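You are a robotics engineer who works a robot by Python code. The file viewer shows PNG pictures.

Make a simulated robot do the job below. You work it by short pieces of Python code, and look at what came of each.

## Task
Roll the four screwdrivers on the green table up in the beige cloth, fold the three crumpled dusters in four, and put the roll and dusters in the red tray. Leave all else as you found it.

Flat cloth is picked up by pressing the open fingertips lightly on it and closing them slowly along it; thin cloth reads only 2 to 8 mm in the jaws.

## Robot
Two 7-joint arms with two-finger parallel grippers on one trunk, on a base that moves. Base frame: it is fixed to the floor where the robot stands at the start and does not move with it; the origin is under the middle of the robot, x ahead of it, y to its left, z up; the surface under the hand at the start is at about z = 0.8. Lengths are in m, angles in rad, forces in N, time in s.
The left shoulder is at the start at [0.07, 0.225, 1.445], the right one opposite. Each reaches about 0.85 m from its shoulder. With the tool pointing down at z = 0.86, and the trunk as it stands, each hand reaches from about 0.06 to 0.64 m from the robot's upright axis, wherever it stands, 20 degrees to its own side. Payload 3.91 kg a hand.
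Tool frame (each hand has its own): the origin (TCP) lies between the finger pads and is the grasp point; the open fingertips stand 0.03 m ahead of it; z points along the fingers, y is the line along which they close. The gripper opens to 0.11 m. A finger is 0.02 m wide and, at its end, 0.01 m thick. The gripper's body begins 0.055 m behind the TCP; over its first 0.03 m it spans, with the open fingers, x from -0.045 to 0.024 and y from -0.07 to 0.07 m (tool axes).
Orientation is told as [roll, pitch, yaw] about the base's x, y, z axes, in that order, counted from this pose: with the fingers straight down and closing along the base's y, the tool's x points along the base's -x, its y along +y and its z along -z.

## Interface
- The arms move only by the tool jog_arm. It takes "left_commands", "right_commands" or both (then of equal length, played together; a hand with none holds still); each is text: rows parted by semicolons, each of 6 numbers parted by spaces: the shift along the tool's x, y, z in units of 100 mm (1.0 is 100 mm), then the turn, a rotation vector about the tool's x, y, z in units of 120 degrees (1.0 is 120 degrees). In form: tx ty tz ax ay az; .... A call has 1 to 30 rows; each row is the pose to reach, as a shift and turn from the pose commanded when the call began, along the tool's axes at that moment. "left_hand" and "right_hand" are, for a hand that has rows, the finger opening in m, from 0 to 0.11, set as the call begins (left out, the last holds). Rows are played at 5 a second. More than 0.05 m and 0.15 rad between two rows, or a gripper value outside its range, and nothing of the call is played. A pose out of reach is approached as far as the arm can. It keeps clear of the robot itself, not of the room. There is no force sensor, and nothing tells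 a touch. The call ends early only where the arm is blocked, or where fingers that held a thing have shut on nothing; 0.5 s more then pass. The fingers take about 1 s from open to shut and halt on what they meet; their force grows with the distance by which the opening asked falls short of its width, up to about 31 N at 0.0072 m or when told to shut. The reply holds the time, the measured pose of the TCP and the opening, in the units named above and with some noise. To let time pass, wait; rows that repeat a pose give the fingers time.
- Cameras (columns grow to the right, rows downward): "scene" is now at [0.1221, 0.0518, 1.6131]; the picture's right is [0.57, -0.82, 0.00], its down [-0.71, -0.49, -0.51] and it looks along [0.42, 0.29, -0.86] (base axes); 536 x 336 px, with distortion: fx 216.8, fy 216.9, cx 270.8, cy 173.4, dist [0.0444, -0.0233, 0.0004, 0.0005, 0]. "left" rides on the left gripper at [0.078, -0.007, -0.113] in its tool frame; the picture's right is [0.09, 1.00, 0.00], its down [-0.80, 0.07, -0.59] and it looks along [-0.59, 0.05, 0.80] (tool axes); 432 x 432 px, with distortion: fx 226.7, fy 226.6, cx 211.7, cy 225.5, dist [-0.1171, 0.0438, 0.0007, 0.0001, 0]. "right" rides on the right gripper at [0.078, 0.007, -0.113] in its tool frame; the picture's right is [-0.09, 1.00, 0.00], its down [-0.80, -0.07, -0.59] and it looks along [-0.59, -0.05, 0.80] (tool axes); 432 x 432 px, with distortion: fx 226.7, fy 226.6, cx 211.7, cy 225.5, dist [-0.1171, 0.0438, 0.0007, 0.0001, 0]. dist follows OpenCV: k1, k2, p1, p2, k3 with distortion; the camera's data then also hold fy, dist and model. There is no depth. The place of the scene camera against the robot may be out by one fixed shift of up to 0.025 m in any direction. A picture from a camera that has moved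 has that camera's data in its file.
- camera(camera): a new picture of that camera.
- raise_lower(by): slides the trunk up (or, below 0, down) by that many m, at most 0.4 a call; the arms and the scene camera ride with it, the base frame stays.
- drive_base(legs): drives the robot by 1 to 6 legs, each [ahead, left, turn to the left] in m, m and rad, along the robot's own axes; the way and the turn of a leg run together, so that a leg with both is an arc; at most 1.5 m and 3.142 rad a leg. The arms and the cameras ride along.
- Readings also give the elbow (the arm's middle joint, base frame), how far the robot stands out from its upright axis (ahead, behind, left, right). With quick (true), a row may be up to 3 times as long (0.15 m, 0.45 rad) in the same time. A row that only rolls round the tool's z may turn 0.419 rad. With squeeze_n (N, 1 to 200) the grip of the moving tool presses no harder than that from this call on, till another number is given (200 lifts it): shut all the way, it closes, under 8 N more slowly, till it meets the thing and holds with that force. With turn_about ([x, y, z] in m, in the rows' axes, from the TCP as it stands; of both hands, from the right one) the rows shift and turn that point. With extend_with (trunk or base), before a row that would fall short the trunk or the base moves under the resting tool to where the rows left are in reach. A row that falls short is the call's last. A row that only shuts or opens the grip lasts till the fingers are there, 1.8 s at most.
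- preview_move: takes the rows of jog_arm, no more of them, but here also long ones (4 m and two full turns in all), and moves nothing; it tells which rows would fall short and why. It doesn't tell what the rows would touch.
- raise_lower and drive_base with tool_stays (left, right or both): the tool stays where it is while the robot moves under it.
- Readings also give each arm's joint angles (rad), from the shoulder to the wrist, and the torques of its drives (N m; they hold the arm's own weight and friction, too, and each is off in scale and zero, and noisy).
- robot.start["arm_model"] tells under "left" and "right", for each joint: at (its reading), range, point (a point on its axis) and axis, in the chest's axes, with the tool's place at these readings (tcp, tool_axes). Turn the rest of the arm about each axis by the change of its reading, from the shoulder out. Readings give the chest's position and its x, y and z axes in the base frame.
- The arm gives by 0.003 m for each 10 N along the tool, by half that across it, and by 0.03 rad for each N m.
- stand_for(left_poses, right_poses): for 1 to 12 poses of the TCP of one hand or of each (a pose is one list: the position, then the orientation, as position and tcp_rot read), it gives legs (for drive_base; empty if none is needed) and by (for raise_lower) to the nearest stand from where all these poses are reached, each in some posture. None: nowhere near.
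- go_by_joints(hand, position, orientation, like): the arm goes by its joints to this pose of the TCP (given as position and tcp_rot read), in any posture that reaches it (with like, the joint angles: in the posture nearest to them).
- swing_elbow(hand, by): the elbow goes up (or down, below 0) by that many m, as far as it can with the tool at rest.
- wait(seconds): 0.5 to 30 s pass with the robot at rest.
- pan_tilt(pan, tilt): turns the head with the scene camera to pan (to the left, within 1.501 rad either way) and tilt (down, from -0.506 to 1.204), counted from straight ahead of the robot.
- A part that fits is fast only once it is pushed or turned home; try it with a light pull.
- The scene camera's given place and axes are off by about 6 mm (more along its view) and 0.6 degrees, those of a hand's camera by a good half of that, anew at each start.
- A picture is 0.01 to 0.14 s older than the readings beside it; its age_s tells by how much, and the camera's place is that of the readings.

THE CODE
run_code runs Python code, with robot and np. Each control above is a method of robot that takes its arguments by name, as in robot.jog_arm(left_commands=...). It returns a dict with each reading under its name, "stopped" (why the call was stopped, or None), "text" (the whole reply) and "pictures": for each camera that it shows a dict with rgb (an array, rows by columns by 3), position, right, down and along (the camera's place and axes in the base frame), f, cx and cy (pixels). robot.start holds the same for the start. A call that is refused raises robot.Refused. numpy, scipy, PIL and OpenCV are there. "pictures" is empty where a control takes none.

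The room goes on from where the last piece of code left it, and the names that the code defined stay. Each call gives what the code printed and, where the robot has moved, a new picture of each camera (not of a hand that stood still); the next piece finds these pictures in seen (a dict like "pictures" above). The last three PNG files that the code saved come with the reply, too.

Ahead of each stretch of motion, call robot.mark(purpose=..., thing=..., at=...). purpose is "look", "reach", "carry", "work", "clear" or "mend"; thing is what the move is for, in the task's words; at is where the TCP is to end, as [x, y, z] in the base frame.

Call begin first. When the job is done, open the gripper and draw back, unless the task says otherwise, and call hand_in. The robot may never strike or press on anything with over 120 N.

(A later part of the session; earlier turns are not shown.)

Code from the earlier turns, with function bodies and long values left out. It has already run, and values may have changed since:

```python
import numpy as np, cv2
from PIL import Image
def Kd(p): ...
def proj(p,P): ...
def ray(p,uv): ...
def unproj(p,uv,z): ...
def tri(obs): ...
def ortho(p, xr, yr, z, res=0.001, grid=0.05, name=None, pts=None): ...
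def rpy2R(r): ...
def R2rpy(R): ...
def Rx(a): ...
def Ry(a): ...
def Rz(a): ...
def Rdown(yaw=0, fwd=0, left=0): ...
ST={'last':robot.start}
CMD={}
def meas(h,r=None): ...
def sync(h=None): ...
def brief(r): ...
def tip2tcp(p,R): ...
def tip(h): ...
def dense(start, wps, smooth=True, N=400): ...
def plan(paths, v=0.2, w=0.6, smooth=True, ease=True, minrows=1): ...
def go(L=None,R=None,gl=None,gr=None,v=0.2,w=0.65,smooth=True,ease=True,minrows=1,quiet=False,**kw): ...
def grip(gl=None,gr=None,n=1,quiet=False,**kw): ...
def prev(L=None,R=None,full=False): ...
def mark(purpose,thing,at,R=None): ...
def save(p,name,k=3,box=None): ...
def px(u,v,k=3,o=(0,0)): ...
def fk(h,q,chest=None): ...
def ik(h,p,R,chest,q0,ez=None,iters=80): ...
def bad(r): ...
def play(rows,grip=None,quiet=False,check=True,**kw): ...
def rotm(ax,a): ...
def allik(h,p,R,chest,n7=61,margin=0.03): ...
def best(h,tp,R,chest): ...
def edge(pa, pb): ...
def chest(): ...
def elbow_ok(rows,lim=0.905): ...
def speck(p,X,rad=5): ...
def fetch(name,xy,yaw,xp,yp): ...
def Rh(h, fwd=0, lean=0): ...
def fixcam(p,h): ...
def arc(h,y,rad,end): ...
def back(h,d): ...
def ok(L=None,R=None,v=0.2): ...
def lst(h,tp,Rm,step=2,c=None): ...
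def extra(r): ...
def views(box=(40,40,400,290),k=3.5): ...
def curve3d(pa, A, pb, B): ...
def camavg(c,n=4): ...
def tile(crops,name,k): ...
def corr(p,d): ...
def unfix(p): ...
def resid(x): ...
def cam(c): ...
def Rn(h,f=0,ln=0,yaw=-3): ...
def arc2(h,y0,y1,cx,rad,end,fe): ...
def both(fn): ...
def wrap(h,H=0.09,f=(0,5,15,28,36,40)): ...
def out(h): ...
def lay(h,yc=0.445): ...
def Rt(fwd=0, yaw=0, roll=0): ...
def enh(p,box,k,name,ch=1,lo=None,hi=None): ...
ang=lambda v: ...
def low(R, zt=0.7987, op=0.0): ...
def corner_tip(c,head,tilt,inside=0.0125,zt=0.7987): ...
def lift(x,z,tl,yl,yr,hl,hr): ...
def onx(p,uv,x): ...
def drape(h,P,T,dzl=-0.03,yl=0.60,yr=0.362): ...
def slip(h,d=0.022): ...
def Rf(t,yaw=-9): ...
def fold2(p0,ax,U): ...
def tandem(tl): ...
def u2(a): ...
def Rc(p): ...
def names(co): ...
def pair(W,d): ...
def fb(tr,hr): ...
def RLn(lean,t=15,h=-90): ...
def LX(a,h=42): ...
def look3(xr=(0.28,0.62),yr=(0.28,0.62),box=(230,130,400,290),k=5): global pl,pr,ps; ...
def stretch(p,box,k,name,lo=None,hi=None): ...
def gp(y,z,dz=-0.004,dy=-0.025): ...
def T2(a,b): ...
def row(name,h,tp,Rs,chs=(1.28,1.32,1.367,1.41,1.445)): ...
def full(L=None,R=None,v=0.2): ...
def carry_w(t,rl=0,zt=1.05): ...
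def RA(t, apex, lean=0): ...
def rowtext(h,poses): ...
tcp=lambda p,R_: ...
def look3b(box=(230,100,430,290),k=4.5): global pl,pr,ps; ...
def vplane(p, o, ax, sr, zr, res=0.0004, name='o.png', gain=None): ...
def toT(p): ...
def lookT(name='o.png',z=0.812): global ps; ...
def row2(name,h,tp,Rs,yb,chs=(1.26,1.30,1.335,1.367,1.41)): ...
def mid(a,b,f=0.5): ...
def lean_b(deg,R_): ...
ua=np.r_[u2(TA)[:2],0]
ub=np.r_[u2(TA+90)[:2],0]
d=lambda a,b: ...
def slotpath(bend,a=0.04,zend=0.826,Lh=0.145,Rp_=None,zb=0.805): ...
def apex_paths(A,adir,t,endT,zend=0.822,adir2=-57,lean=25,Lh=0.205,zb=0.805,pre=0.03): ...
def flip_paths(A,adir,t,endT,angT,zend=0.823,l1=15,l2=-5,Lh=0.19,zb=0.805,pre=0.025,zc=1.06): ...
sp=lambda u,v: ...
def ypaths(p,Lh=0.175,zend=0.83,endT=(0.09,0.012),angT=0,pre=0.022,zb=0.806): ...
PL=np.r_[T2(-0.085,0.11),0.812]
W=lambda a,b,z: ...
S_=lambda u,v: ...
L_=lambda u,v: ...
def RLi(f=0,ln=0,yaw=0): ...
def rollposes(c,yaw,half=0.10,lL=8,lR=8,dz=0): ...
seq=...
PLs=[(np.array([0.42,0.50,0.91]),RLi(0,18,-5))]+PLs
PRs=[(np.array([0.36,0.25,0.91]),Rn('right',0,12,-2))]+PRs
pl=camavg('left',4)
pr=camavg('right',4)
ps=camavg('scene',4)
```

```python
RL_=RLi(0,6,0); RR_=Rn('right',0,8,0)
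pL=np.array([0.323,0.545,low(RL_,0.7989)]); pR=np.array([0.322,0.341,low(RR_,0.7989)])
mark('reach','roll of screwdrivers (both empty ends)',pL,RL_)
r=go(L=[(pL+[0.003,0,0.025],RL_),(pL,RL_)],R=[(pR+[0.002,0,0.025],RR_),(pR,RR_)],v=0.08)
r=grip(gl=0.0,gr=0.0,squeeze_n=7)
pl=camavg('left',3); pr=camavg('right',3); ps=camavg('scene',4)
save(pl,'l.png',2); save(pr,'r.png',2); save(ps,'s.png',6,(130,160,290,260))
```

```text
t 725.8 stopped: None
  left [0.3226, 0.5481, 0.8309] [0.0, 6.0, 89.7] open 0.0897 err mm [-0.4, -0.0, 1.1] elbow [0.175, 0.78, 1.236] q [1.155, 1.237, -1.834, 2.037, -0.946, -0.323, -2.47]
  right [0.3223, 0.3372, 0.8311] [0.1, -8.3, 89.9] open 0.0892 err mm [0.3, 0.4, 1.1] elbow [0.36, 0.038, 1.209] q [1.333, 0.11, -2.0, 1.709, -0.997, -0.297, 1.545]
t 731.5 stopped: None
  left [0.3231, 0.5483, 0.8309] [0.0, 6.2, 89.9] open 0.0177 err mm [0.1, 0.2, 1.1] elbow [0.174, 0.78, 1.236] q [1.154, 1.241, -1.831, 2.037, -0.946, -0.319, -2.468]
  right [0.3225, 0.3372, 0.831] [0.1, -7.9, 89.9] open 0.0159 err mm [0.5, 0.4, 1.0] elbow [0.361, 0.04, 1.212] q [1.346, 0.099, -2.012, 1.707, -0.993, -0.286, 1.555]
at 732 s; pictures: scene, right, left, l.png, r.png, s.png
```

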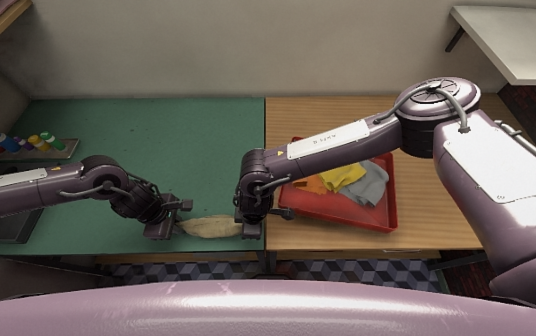

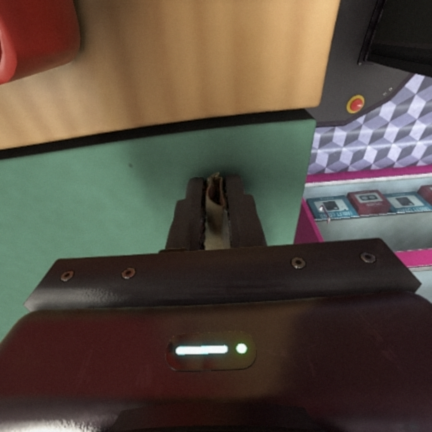

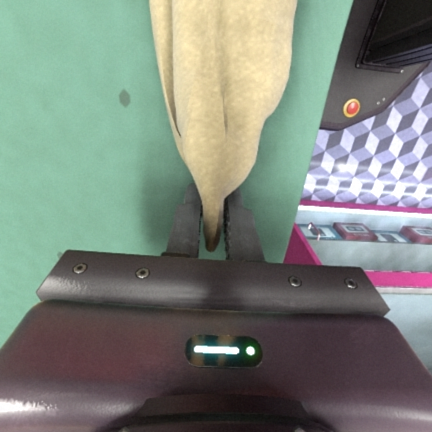

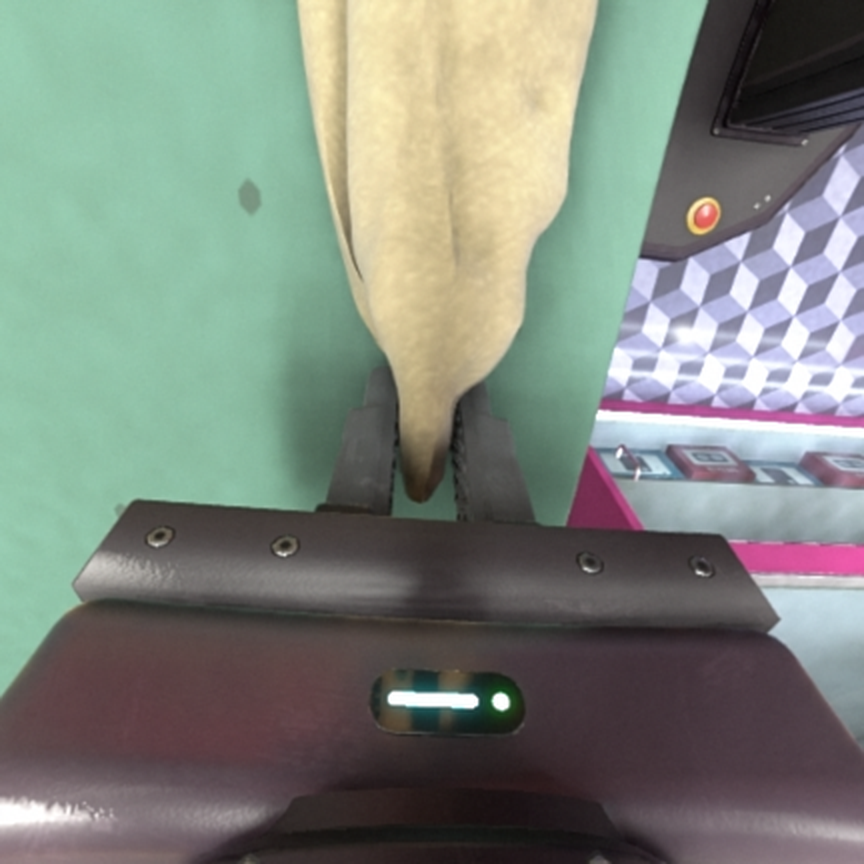

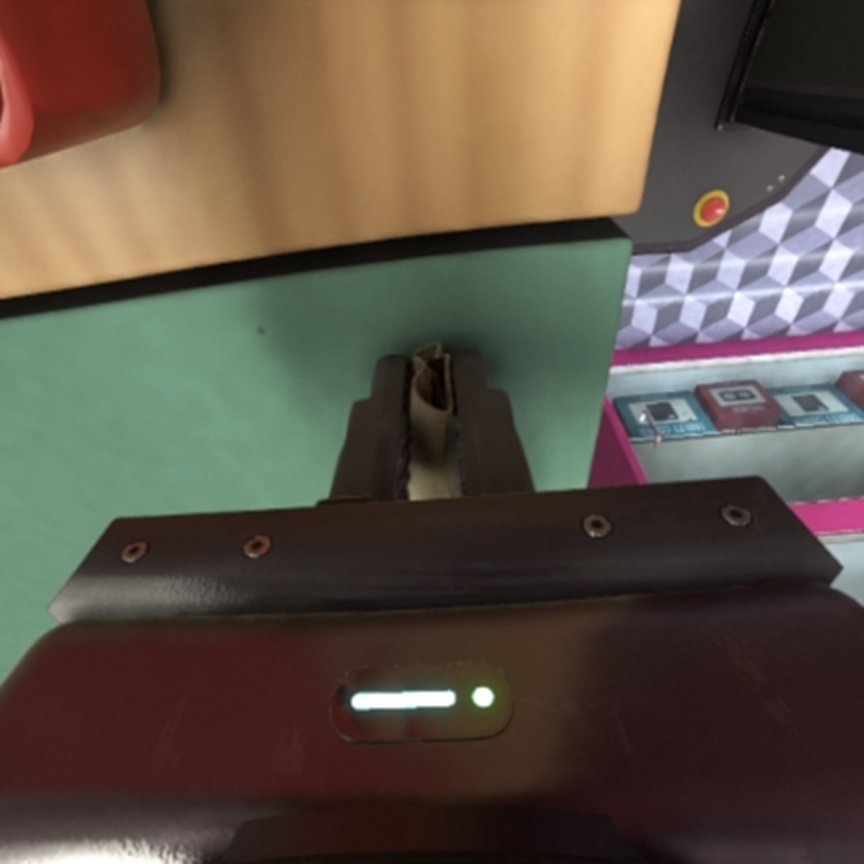

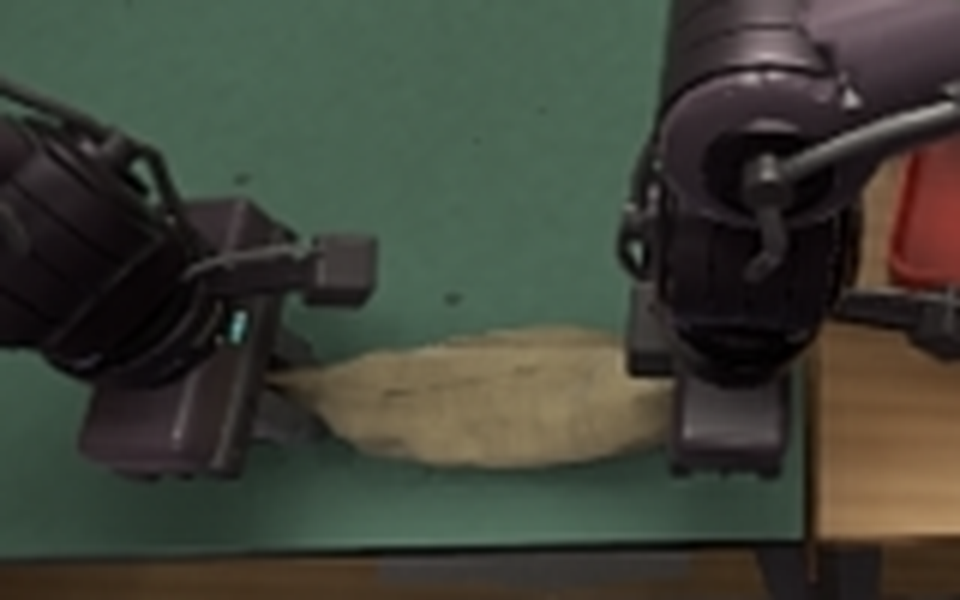

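```python
mark('carry','roll of screwdrivers into the red tray',PL)
r=grip(gl=0.0,gr=0.0,squeeze_n=18)
l1=(pL+[0.002,0.0,0.03],RL_); r1=(pR+[0.002,0.0,0.03],RR_)
l2=(pL+[0.008,-0.006,0.07],RLi(0,9,0)); r2=(pR+[0.008,-0.006,0.07],RR_)
r=go(L=[l1,l2],R=[r1,r2],v=0.06)
pl=camavg('left',3); pr=camavg('right',3); ps=camavg('scene',4)
save(pl,'l.png',2); save(pr,'r.png',2); save(ps,'s.png',6,(130,150,290,260))
```

```text
t 732.2 stopped: None
  left [0.3234, 0.5487, 0.8309] [0.0, 6.0, 89.9] open 0.0053 err mm [0.4, 0.6, 1.1] elbow [0.177, 0.779, 1.238] q [1.176, 1.232, -1.861, 2.033, -0.939, -0.319, -2.464]
  right [0.3218, 0.3371, 0.831] [0.3, -7.9, 90.0] open 0.0044 err mm [-0.2, 0.3, 1.0] elbow [0.361, 0.041, 1.212] q [1.344, 0.098, -2.012, 1.703, -0.993, -0.283, 1.553]
t 734.8 stopped: None
  left [0.3311, 0.5429, 0.8996] [0.3, 8.8, 90.0] open 0.0051 err mm [0.1, -0.8, 0.0] elbow [0.157, 0.789, 1.259] q [1.288, 1.328, -1.752, 2.164, -1.112, -0.197, -2.381]
  right [0.3306, 0.3315, 0.9003] [0.0, -8.0, 90.0] open 0.0046 err mm [0.6, 0.7, 0.3] elbow [0.367, 0.022, 1.248] q [1.457, 0.162, -1.89, 1.847, -1.131, -0.213, 1.641]
at 735 s; pictures: scene, right, left, l.png, r.png, s.png
```

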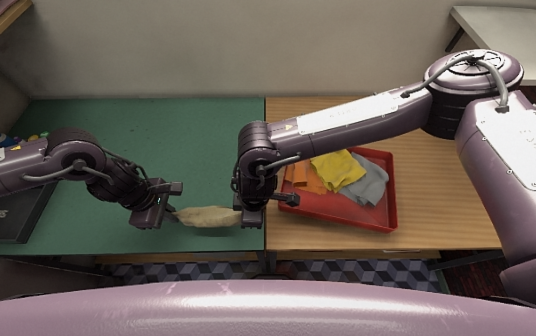

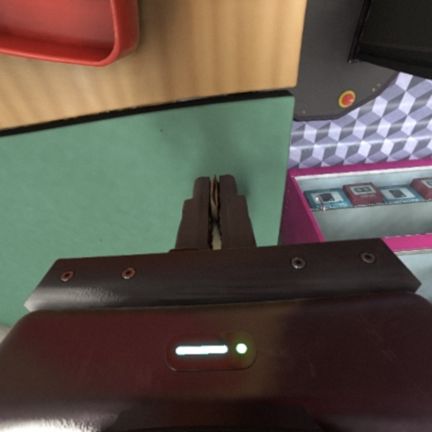

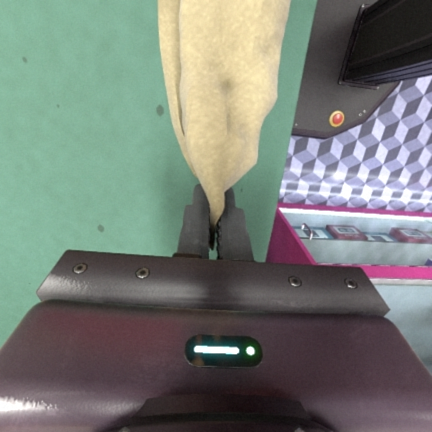

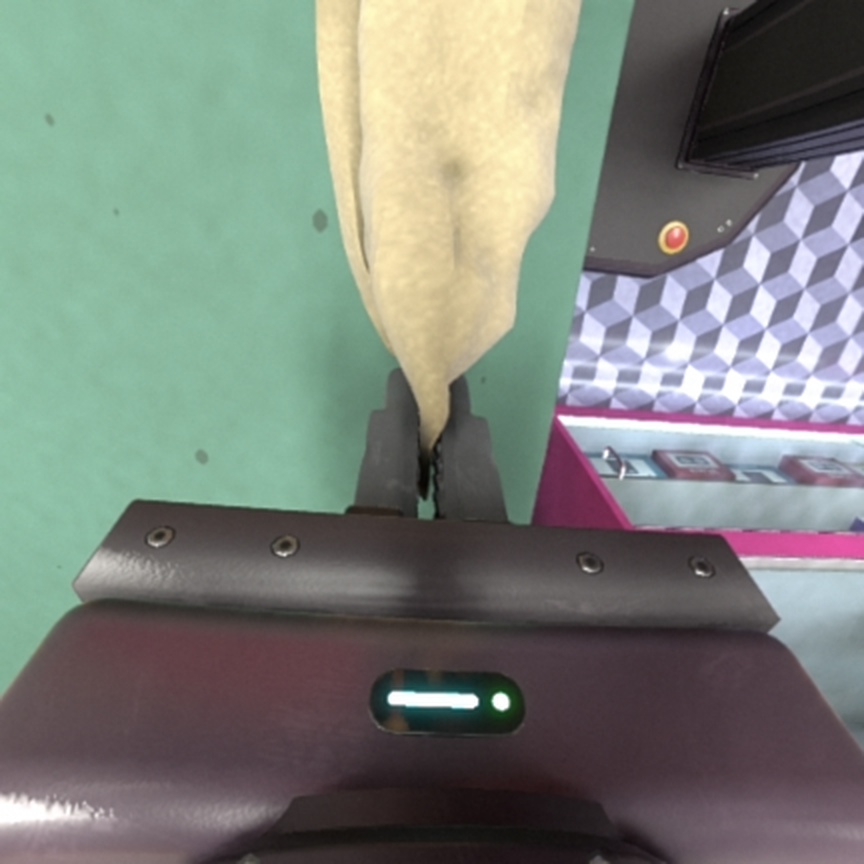

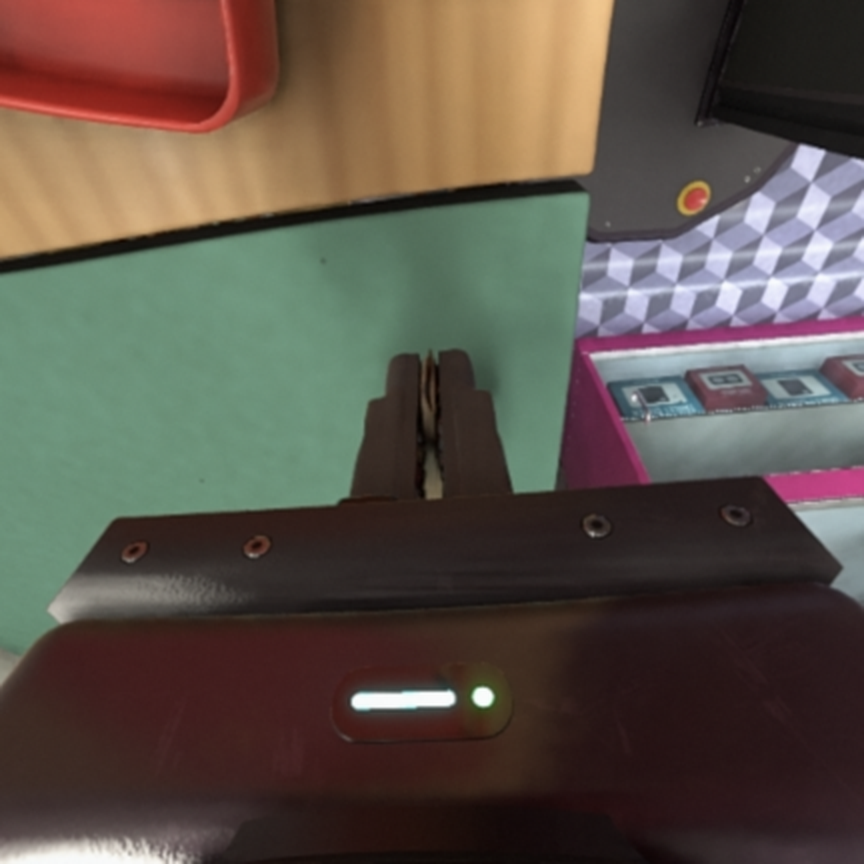

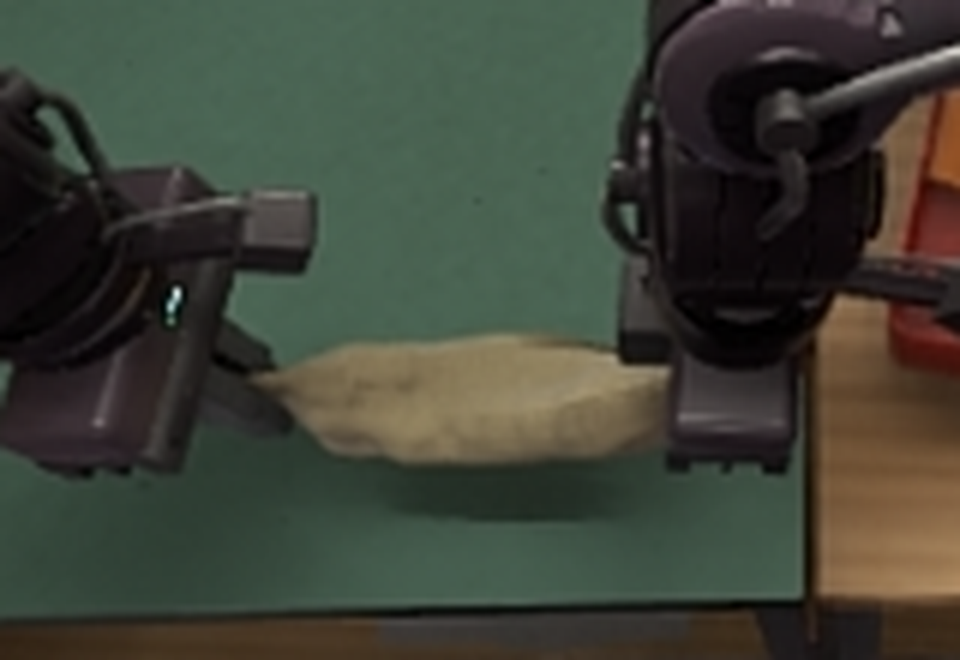

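```python
from PIL import ImageDraw
def over(p,name,k,box,lines):
    im=Image.fromarray(p['rgb'][box[1]:box[3],box[0]:box[2]]).resize(((box[2]-box[0])*k,(box[3]-box[1])*k),Image.LANCZOS); d=ImageDraw.Draw(im)
    for P,col in lines:
        uv=np.array([np.ravel(proj(p,np.array(x,float)))[:2] for x in P]); uv=(uv-[box[0],box[1]]+0.5)*k-0.5
        d.line([tuple(x) for x in uv],fill=col,width=1)
    im.save(name)
def seg(a,b,n=12): return [np.array(a)+(np.array(b)-np.array(a))*t for t in np.linspace(0,1,n)]
T3=lambda a,b,z:np.r_[T2(a,b),z]
rim=[(seg(T3(-0.130,-0.155,0.85),T3(-0.130,0.177,0.85)),'cyan'),(seg(T3(-0.130,0.177,0.85),T3(0.126,0.177,0.85)),'cyan')]
pr=camavg('right',3)
over(pr,'r.png',5,(0,0,180,110),[(seg(T3(-0.130,0.12,0.85),T3(-0.130,0.177,0.85)),'cyan'),(seg(T3(-0.130,0.177,0.85),T3(-0.04,0.177,0.85)),'cyan')])
over(ps,'s.png',7,(260,130,420,250),rim)
print(tip('left'),tip('right'))
```

```text
[0.331      0.539      0.86994528] [0.33       0.335      0.87029173]
at 735 s; pictures: r.png, s.png
```

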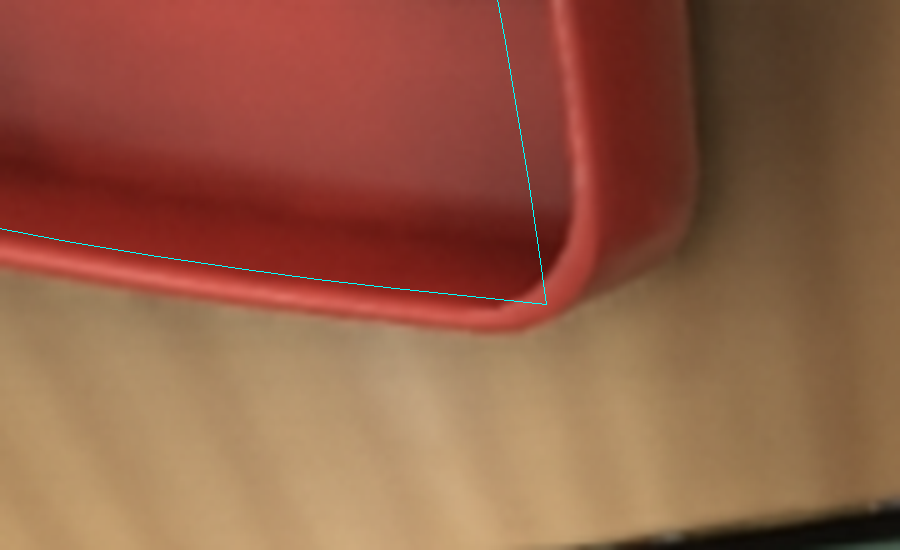

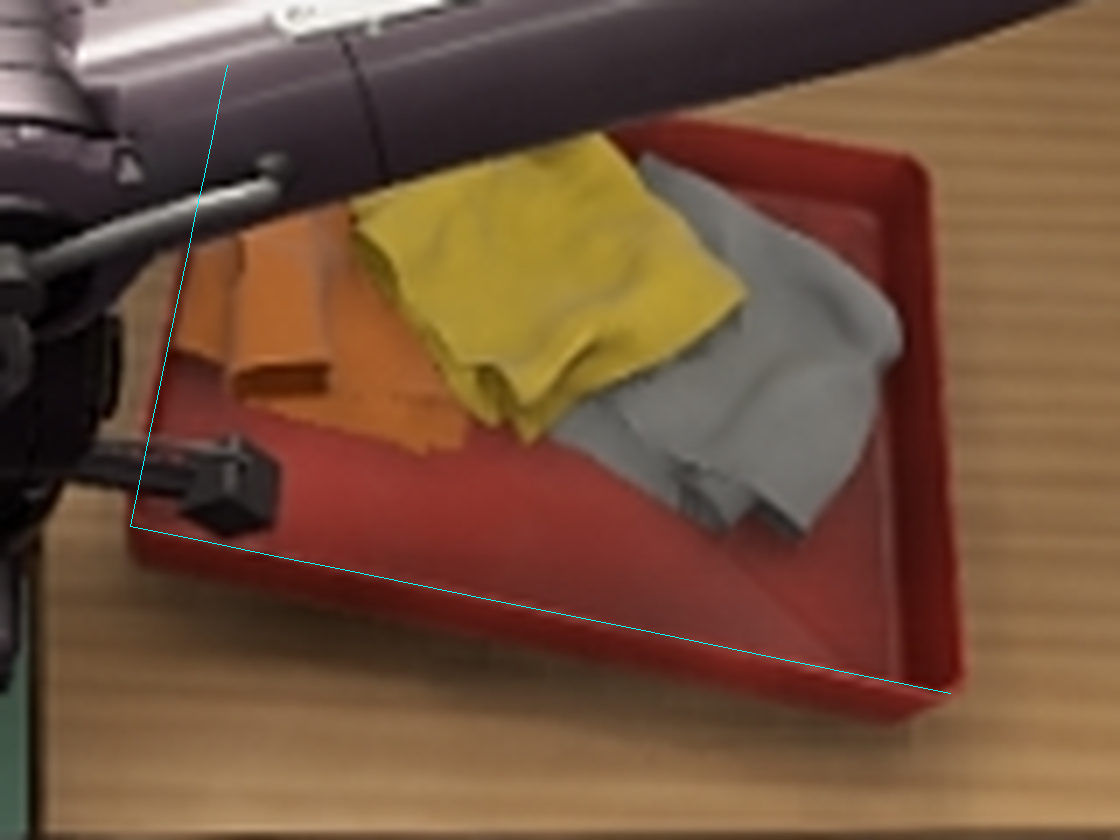

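```python
cT=lambda a,b,z:np.r_[T2(a,b),z]
seq=[((0.342,0.405,0.895),-1,10,8),((0.378,0.25,0.905),-7,13,8),(cT(-0.090,0.04,0.895),-11.5,15,8),(cT(-0.094,0.025,0.86),-12,15,8),(cT(-0.096,0.025,0.8095),-12,15,8)]
PLs=[];PRs=[]
for c,yw,l1,l2 in seq:
    a,b=rollposes(c,yw,0.1015,l1,l2); PLs.append(a); PRs.append(b)
print(full(PLs,PRs))
mark('carry','roll of screwdrivers into the red tray',PLs[-1][0],PLs[-1][1])
r=go(L=PLs[:4],R=PRs[:4],v=0.12)
pl=camavg('left',3); pr=camavg('right',3); ps=camavg('scene',4)
save(pl,'l.png',2); save(pr,'r.png',2); save(ps,'s.png',6,(240,120,420,260))
```

```text
OK
t 739.5 stopped: None
  left [0.4089, 0.2051, 0.8886] [-0.2, 14.8, 77.8] open 0.0051 err mm [-0.1, -2.8, -0.4] elbow [0.357, 0.546, 1.208] q [1.311, 0.211, -1.723, 1.548, -1.119, -0.138, -2.07]
  right [0.3644, -0.0023, 0.8894] [0.1, -7.9, 78.0] open 0.0046 err mm [0.1, 0.1, -0.3] elbow [0.182, -0.227, 1.28] q [1.595, 1.248, -2.103, 2.065, -0.995, -0.15, 0.948]
at 740 s; pictures: scene, right, left, l.png, r.png, s.png
```

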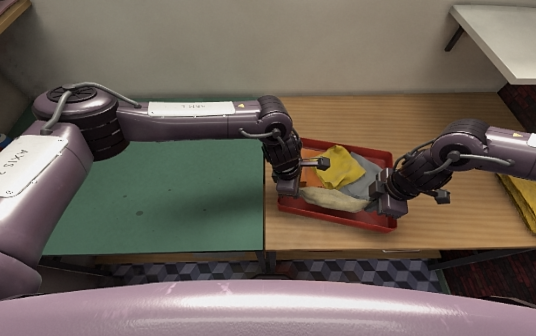

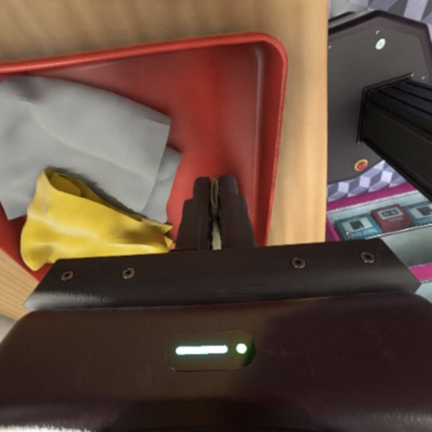

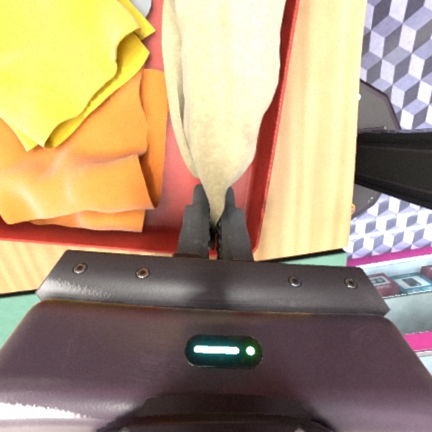

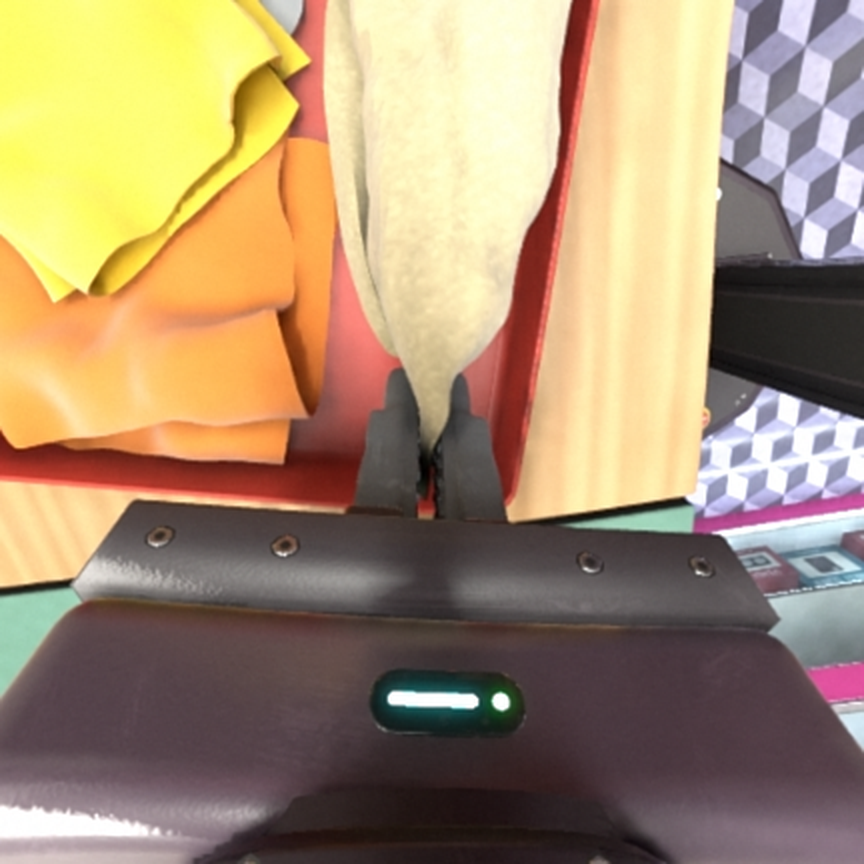

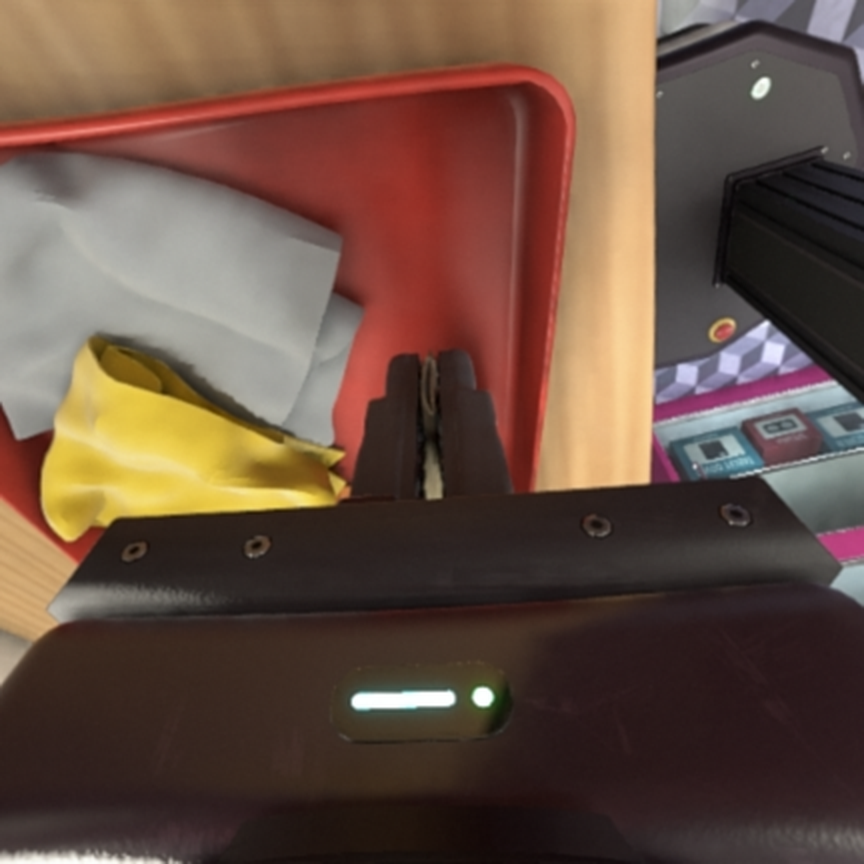

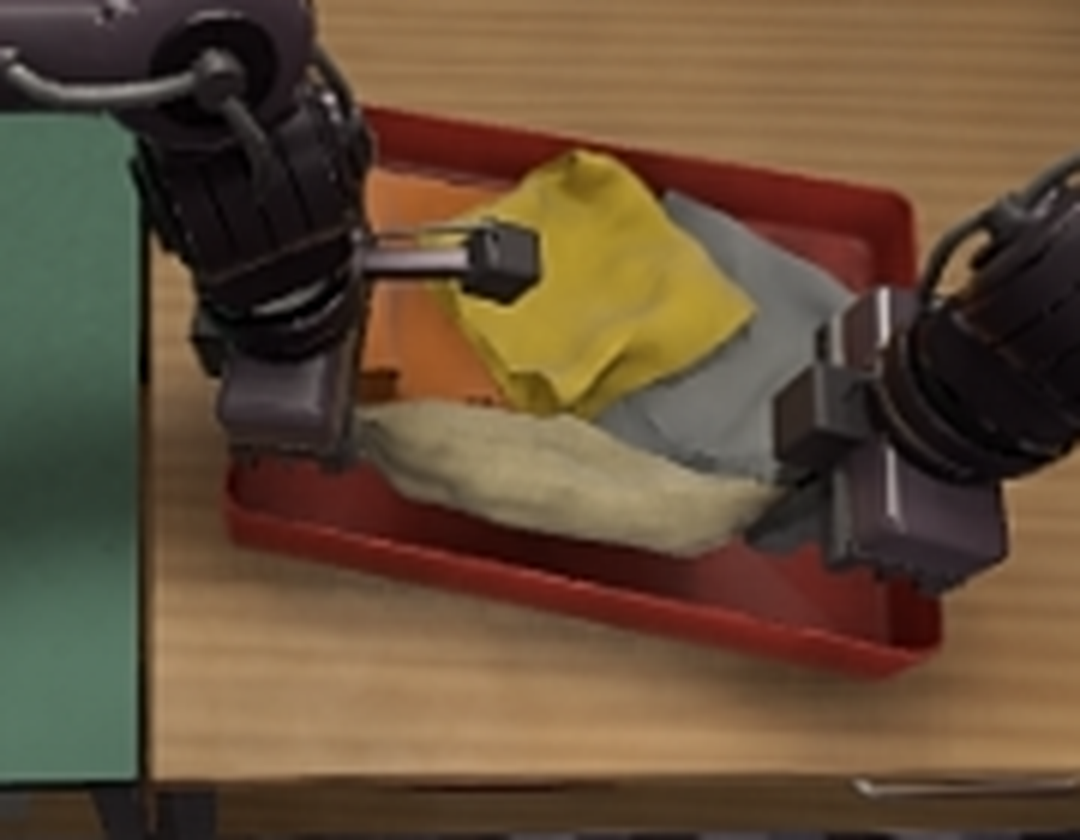

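```python
print(tip('left'),tip('right'),toT(tip('left')),toT(tip('right')))
pl=cam('left'); pr=cam('right')
print(pl['position'],pr['position'])
print(ST['last']['clock'],ST['last']['left_opening'],ST['last']['right_opening'])
save(pl,'l.png',2)
print(full(PLs[4:],PRs[4:]))
```

```text
[0.40735495 0.20027937 0.86      ] [0.36514888 0.00171541 0.86      ] [-0.094  0.126] [-0.094 -0.076]
[0.40559552 0.15671956 1.01725156] [ 0.34263867 -0.08552184  0.98608324]
739.5 0.0051 0.0046
OK
at 740 s; pictures: scene, l.png
```

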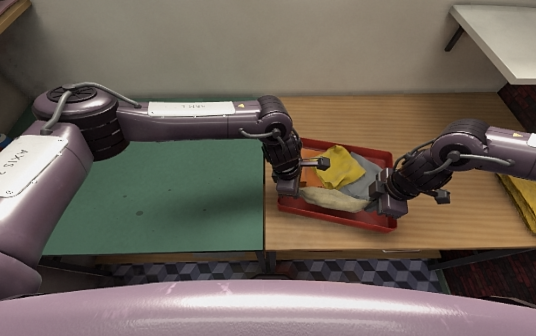

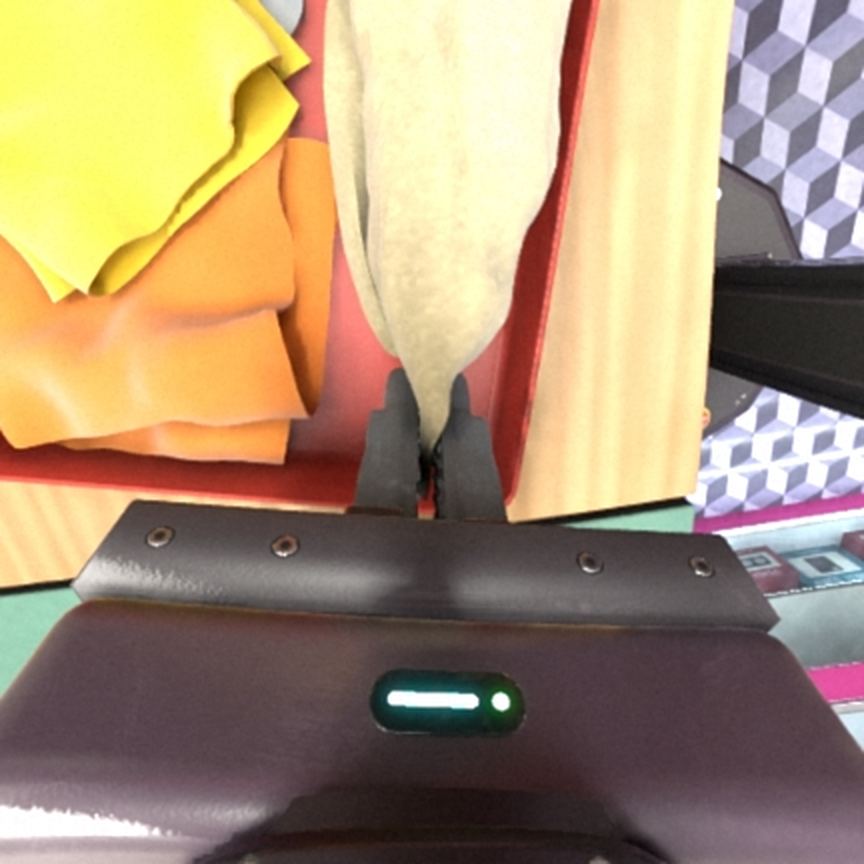

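```python
a_,b_=rollposes(cT(-0.096,0.025,0.8085),-12,0.1015,15,8)
mark('carry','roll of screwdrivers into the red tray',a_[0],a_[1])
r=go(L=[a_],R=[b_],v=0.06)
pl=camavg('left',3); pr=camavg('right',3); ps=camavg('scene',4)
save(pl,'l.png',2); save(pr,'r.png',2); save(ps,'s.png',6,(240,120,420,260))
```

```text
t 741.6 stopped: None
  left [0.4076, 0.2077, 0.8375] [-0.2, 14.9, 77.9] open 0.0051 err mm [0.6, -0.6, 0.0] elbow [0.35, 0.539, 1.185] q [1.232, 0.188, -1.789, 1.452, -1.019, -0.166, -2.154]
  right [0.3628, -0.0014, 0.8384] [0.1, -7.9, 78.0] open 0.0046 err mm [0.5, 0.6, 0.2] elbow [0.2, -0.218, 1.263] q [1.464, 1.173, -2.133, 1.96, -0.848, -0.192, 0.894]
at 742 s; pictures: scene, right, left, l.png, r.png, s.png
```

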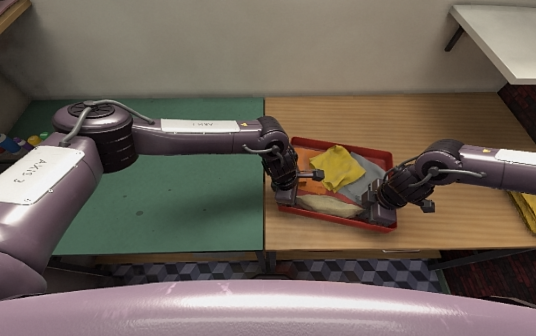

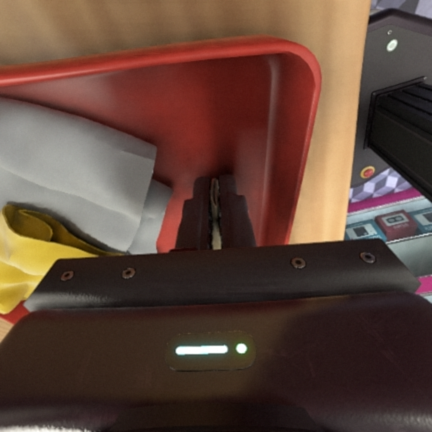

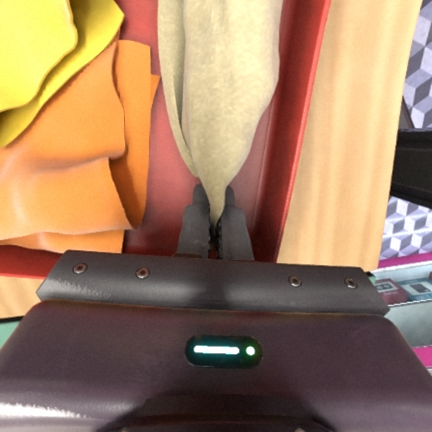

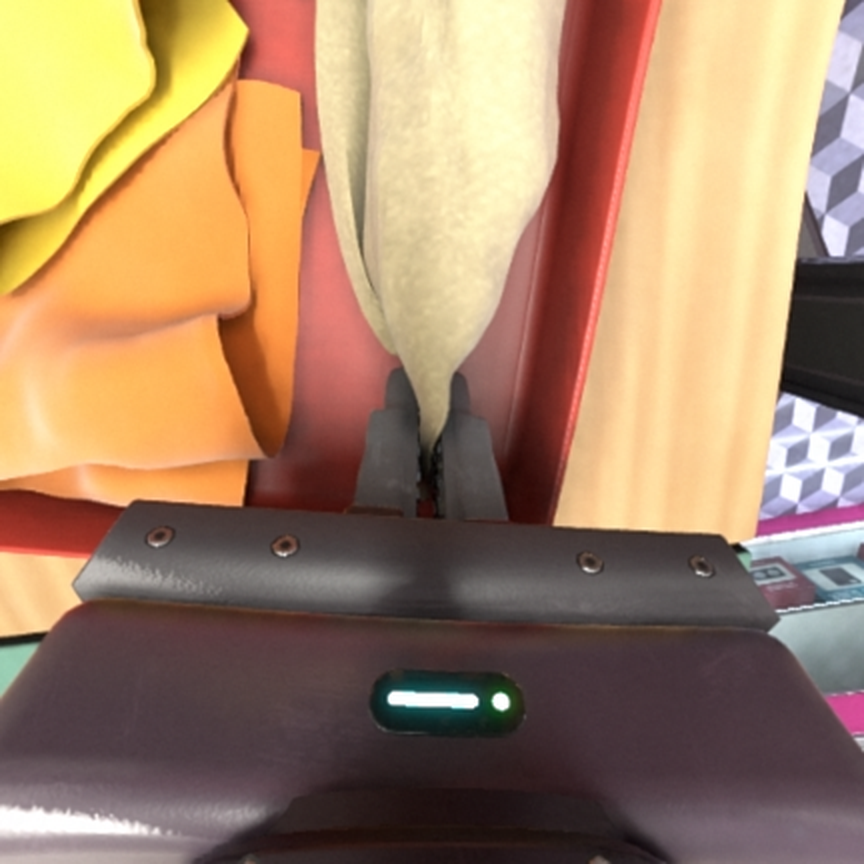

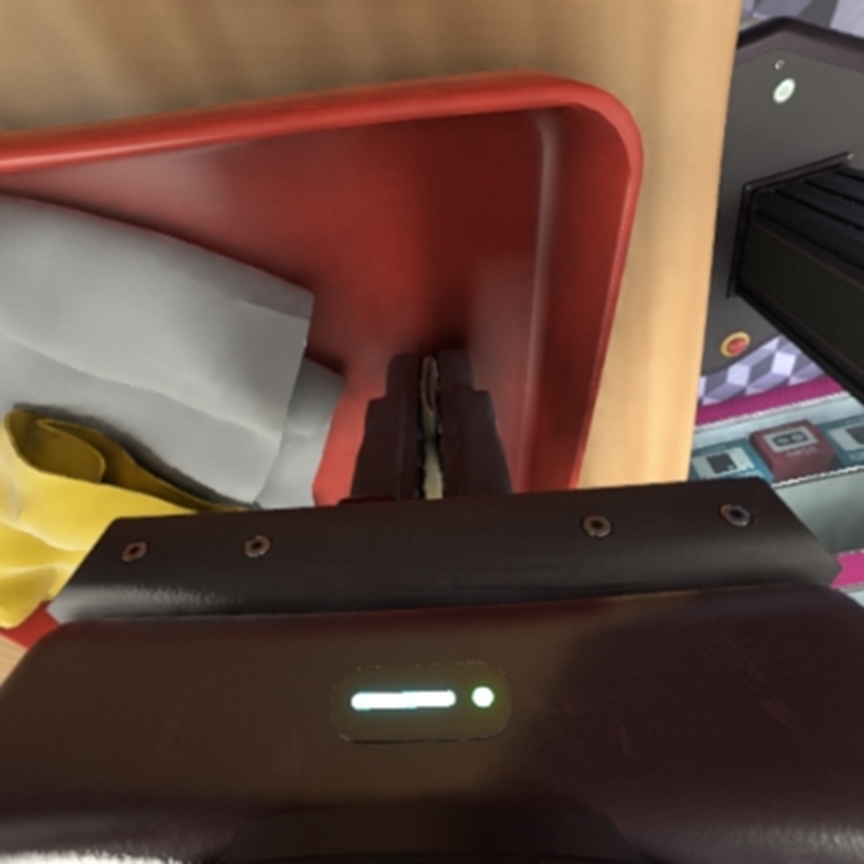

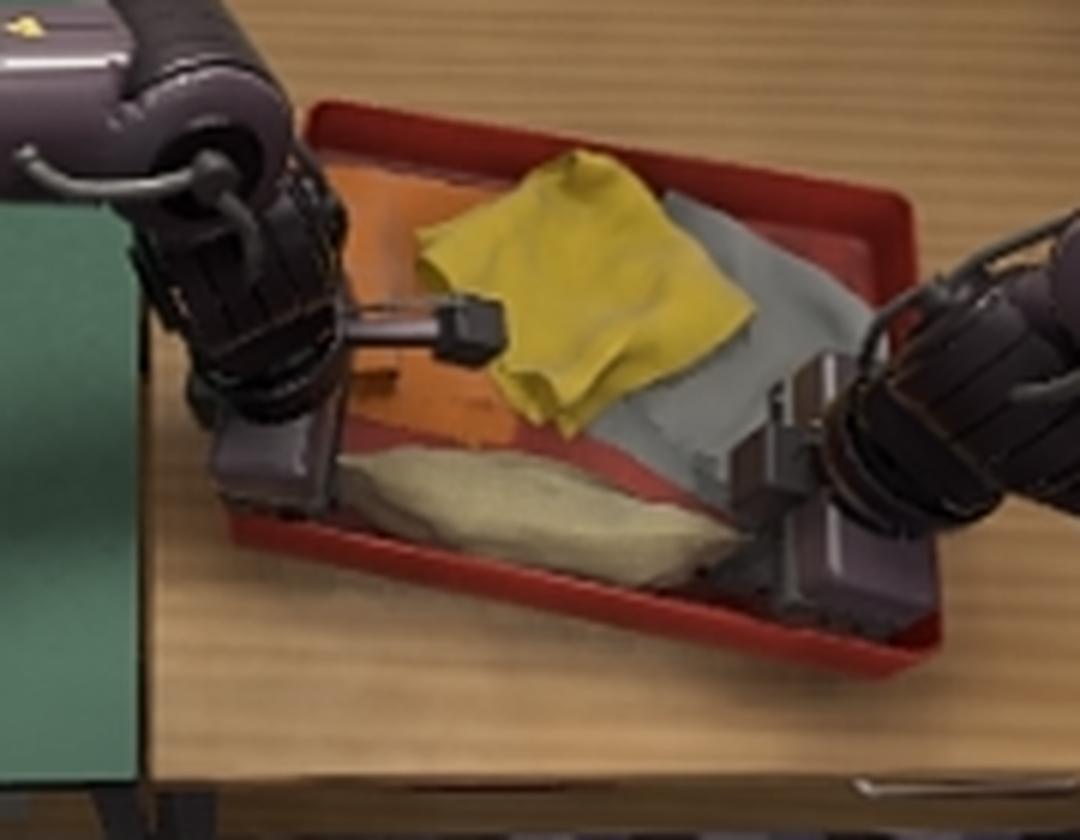

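```python
pL_,pR_=tip('left'),tip('right'); RL_,RR_=CMD['left'][1],CMD['right'][1]
Lp=[(pL_+0.008*ub+[0,0,0.025]+0.002*ua,RL_),(pL_+0.018*ub+[0,0,0.06]+0.004*ua,RL_),(pL_+0.04*ub+[0,0,0.115]+0.006*ua,RL_)]
Rp=[(pR_-0.008*ub+[0,0,0.025]+0.001*ua,RR_),(pR_-0.022*ub+[0,0,0.06]+0.004*ua,RR_),(pR_-0.05*ub+[0,0,0.115]+0.006*ua,RR_)]
print(full(Lp,Rp))
mark('clear','roll of screwdrivers',Lp[-1][0],RL_)
r=grip(gl=0.028,gr=0.028,quiet=True)
r=go(L=Lp,R=Rp,v=0.1)
pl=camavg('left',3); pr=camavg('right',3); ps=camavg('scene',6)
save(pl,'l.png',2); save(pr,'r.png',2); save(ps,'s.png',6,(240,120,420,260))
```

```text
OK
t 744.7 stopped: None
  left [0.4217, 0.2455, 0.9526] [-0.2, 14.8, 77.9] open 0.0281 err mm [0.5, -0.7, 0.1] elbow [0.355, 0.587, 1.243] q [1.421, 0.353, -1.644, 1.698, -1.225, -0.047, -2.035]
  right [0.3586, -0.0526, 0.9535] [0.1, -8.1, 78.0] open 0.0276 err mm [0.8, -0.5, 0.3] elbow [0.118, -0.244, 1.286] q [1.693, 1.473, -1.96, 2.124, -1.229, -0.037, 0.833]
at 745 s; pictures: scene, right, left, l.png, r.png, s.png
```

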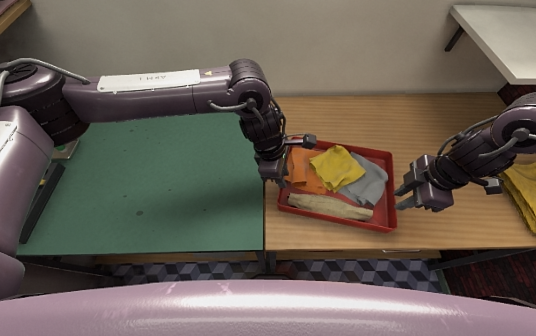

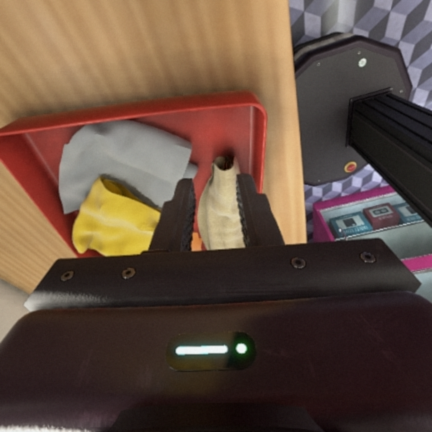

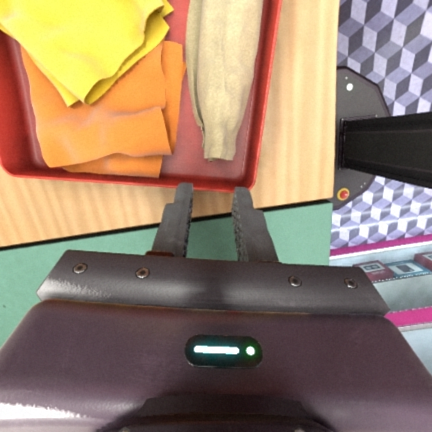

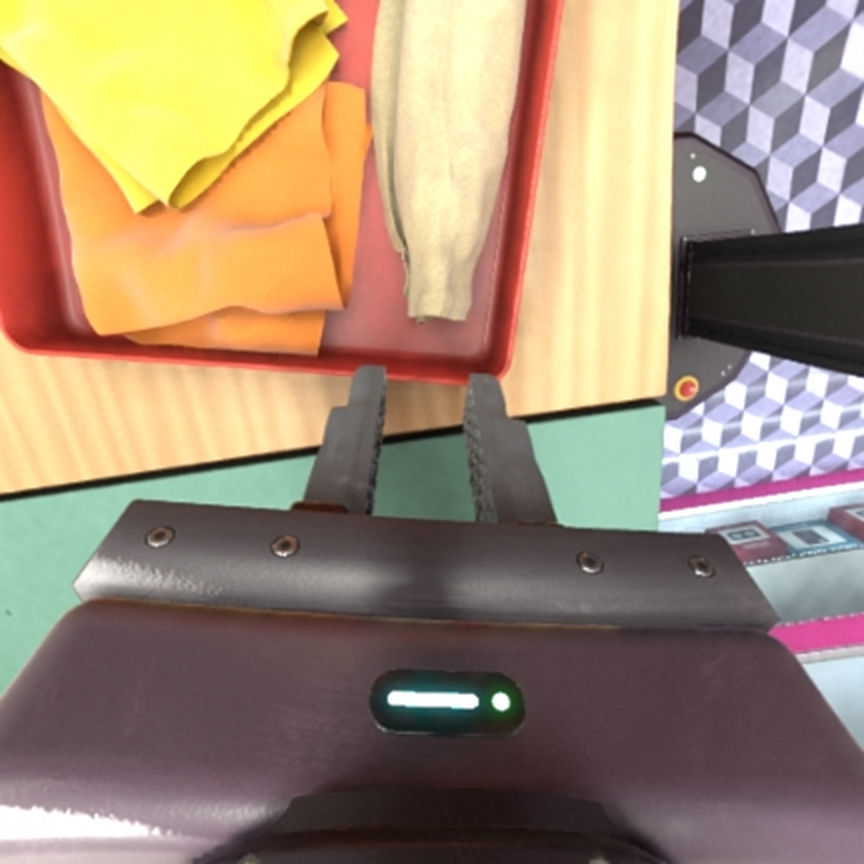

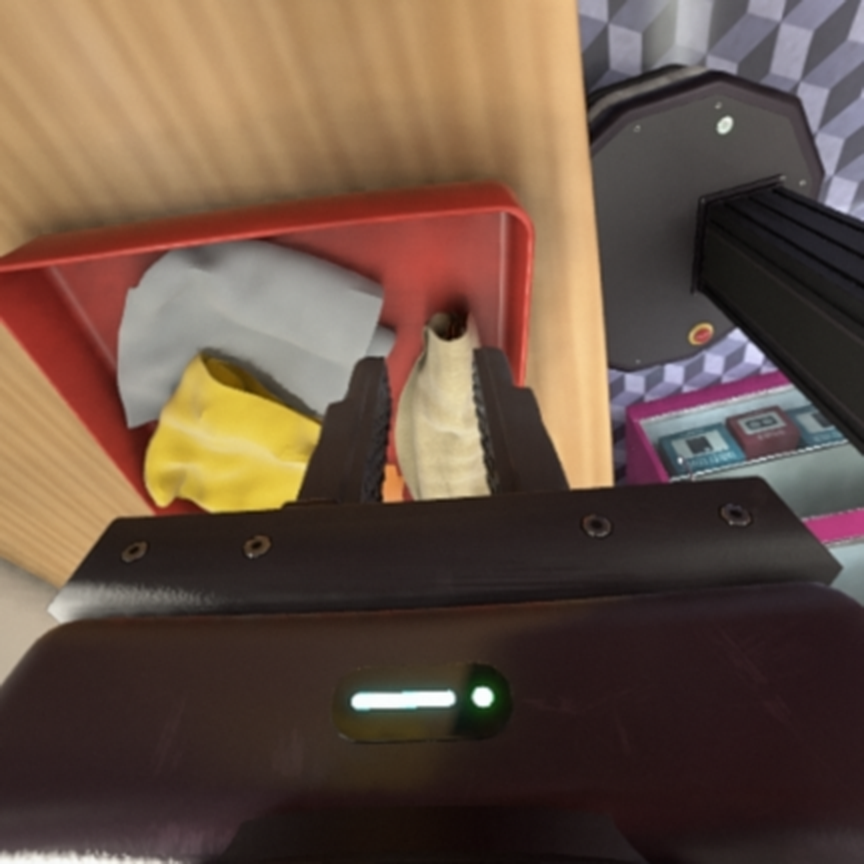

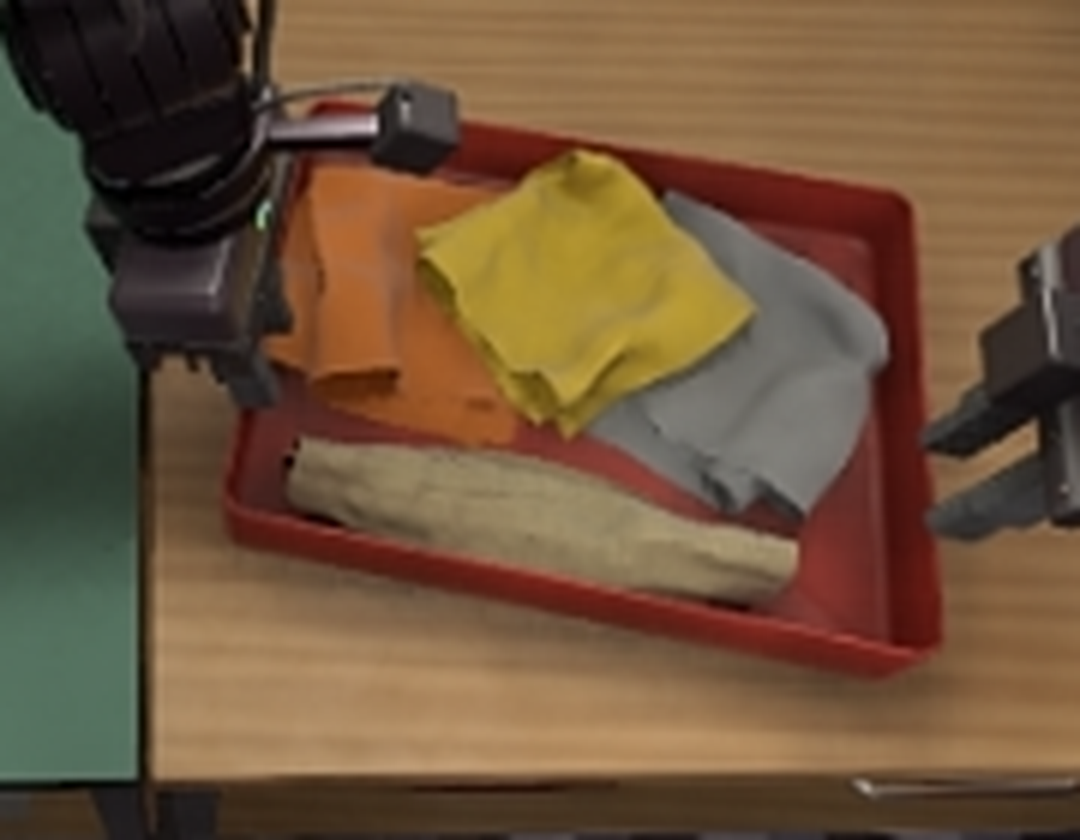

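```python
p0=robot.start['pictures']['scene']
save(p0,'s0.png',3)
ps=camavg('scene',8); save(ps,'s.png',3)
a=Image.fromarray(pr['rgb'][140:255,185:265]).resize((640,920),Image.LANCZOS); b=Image.fromarray(pl['rgb'][0:175,175:285]).resize((578,920),Image.LANCZOS)
im=Image.new('RGB',(1218,920)); im.paste(a,(0,0)); im.paste(b,(640,0)); im.save('ends.png')
```

```text
at 745 s; pictures: s0.png, s.png, ends.png
```

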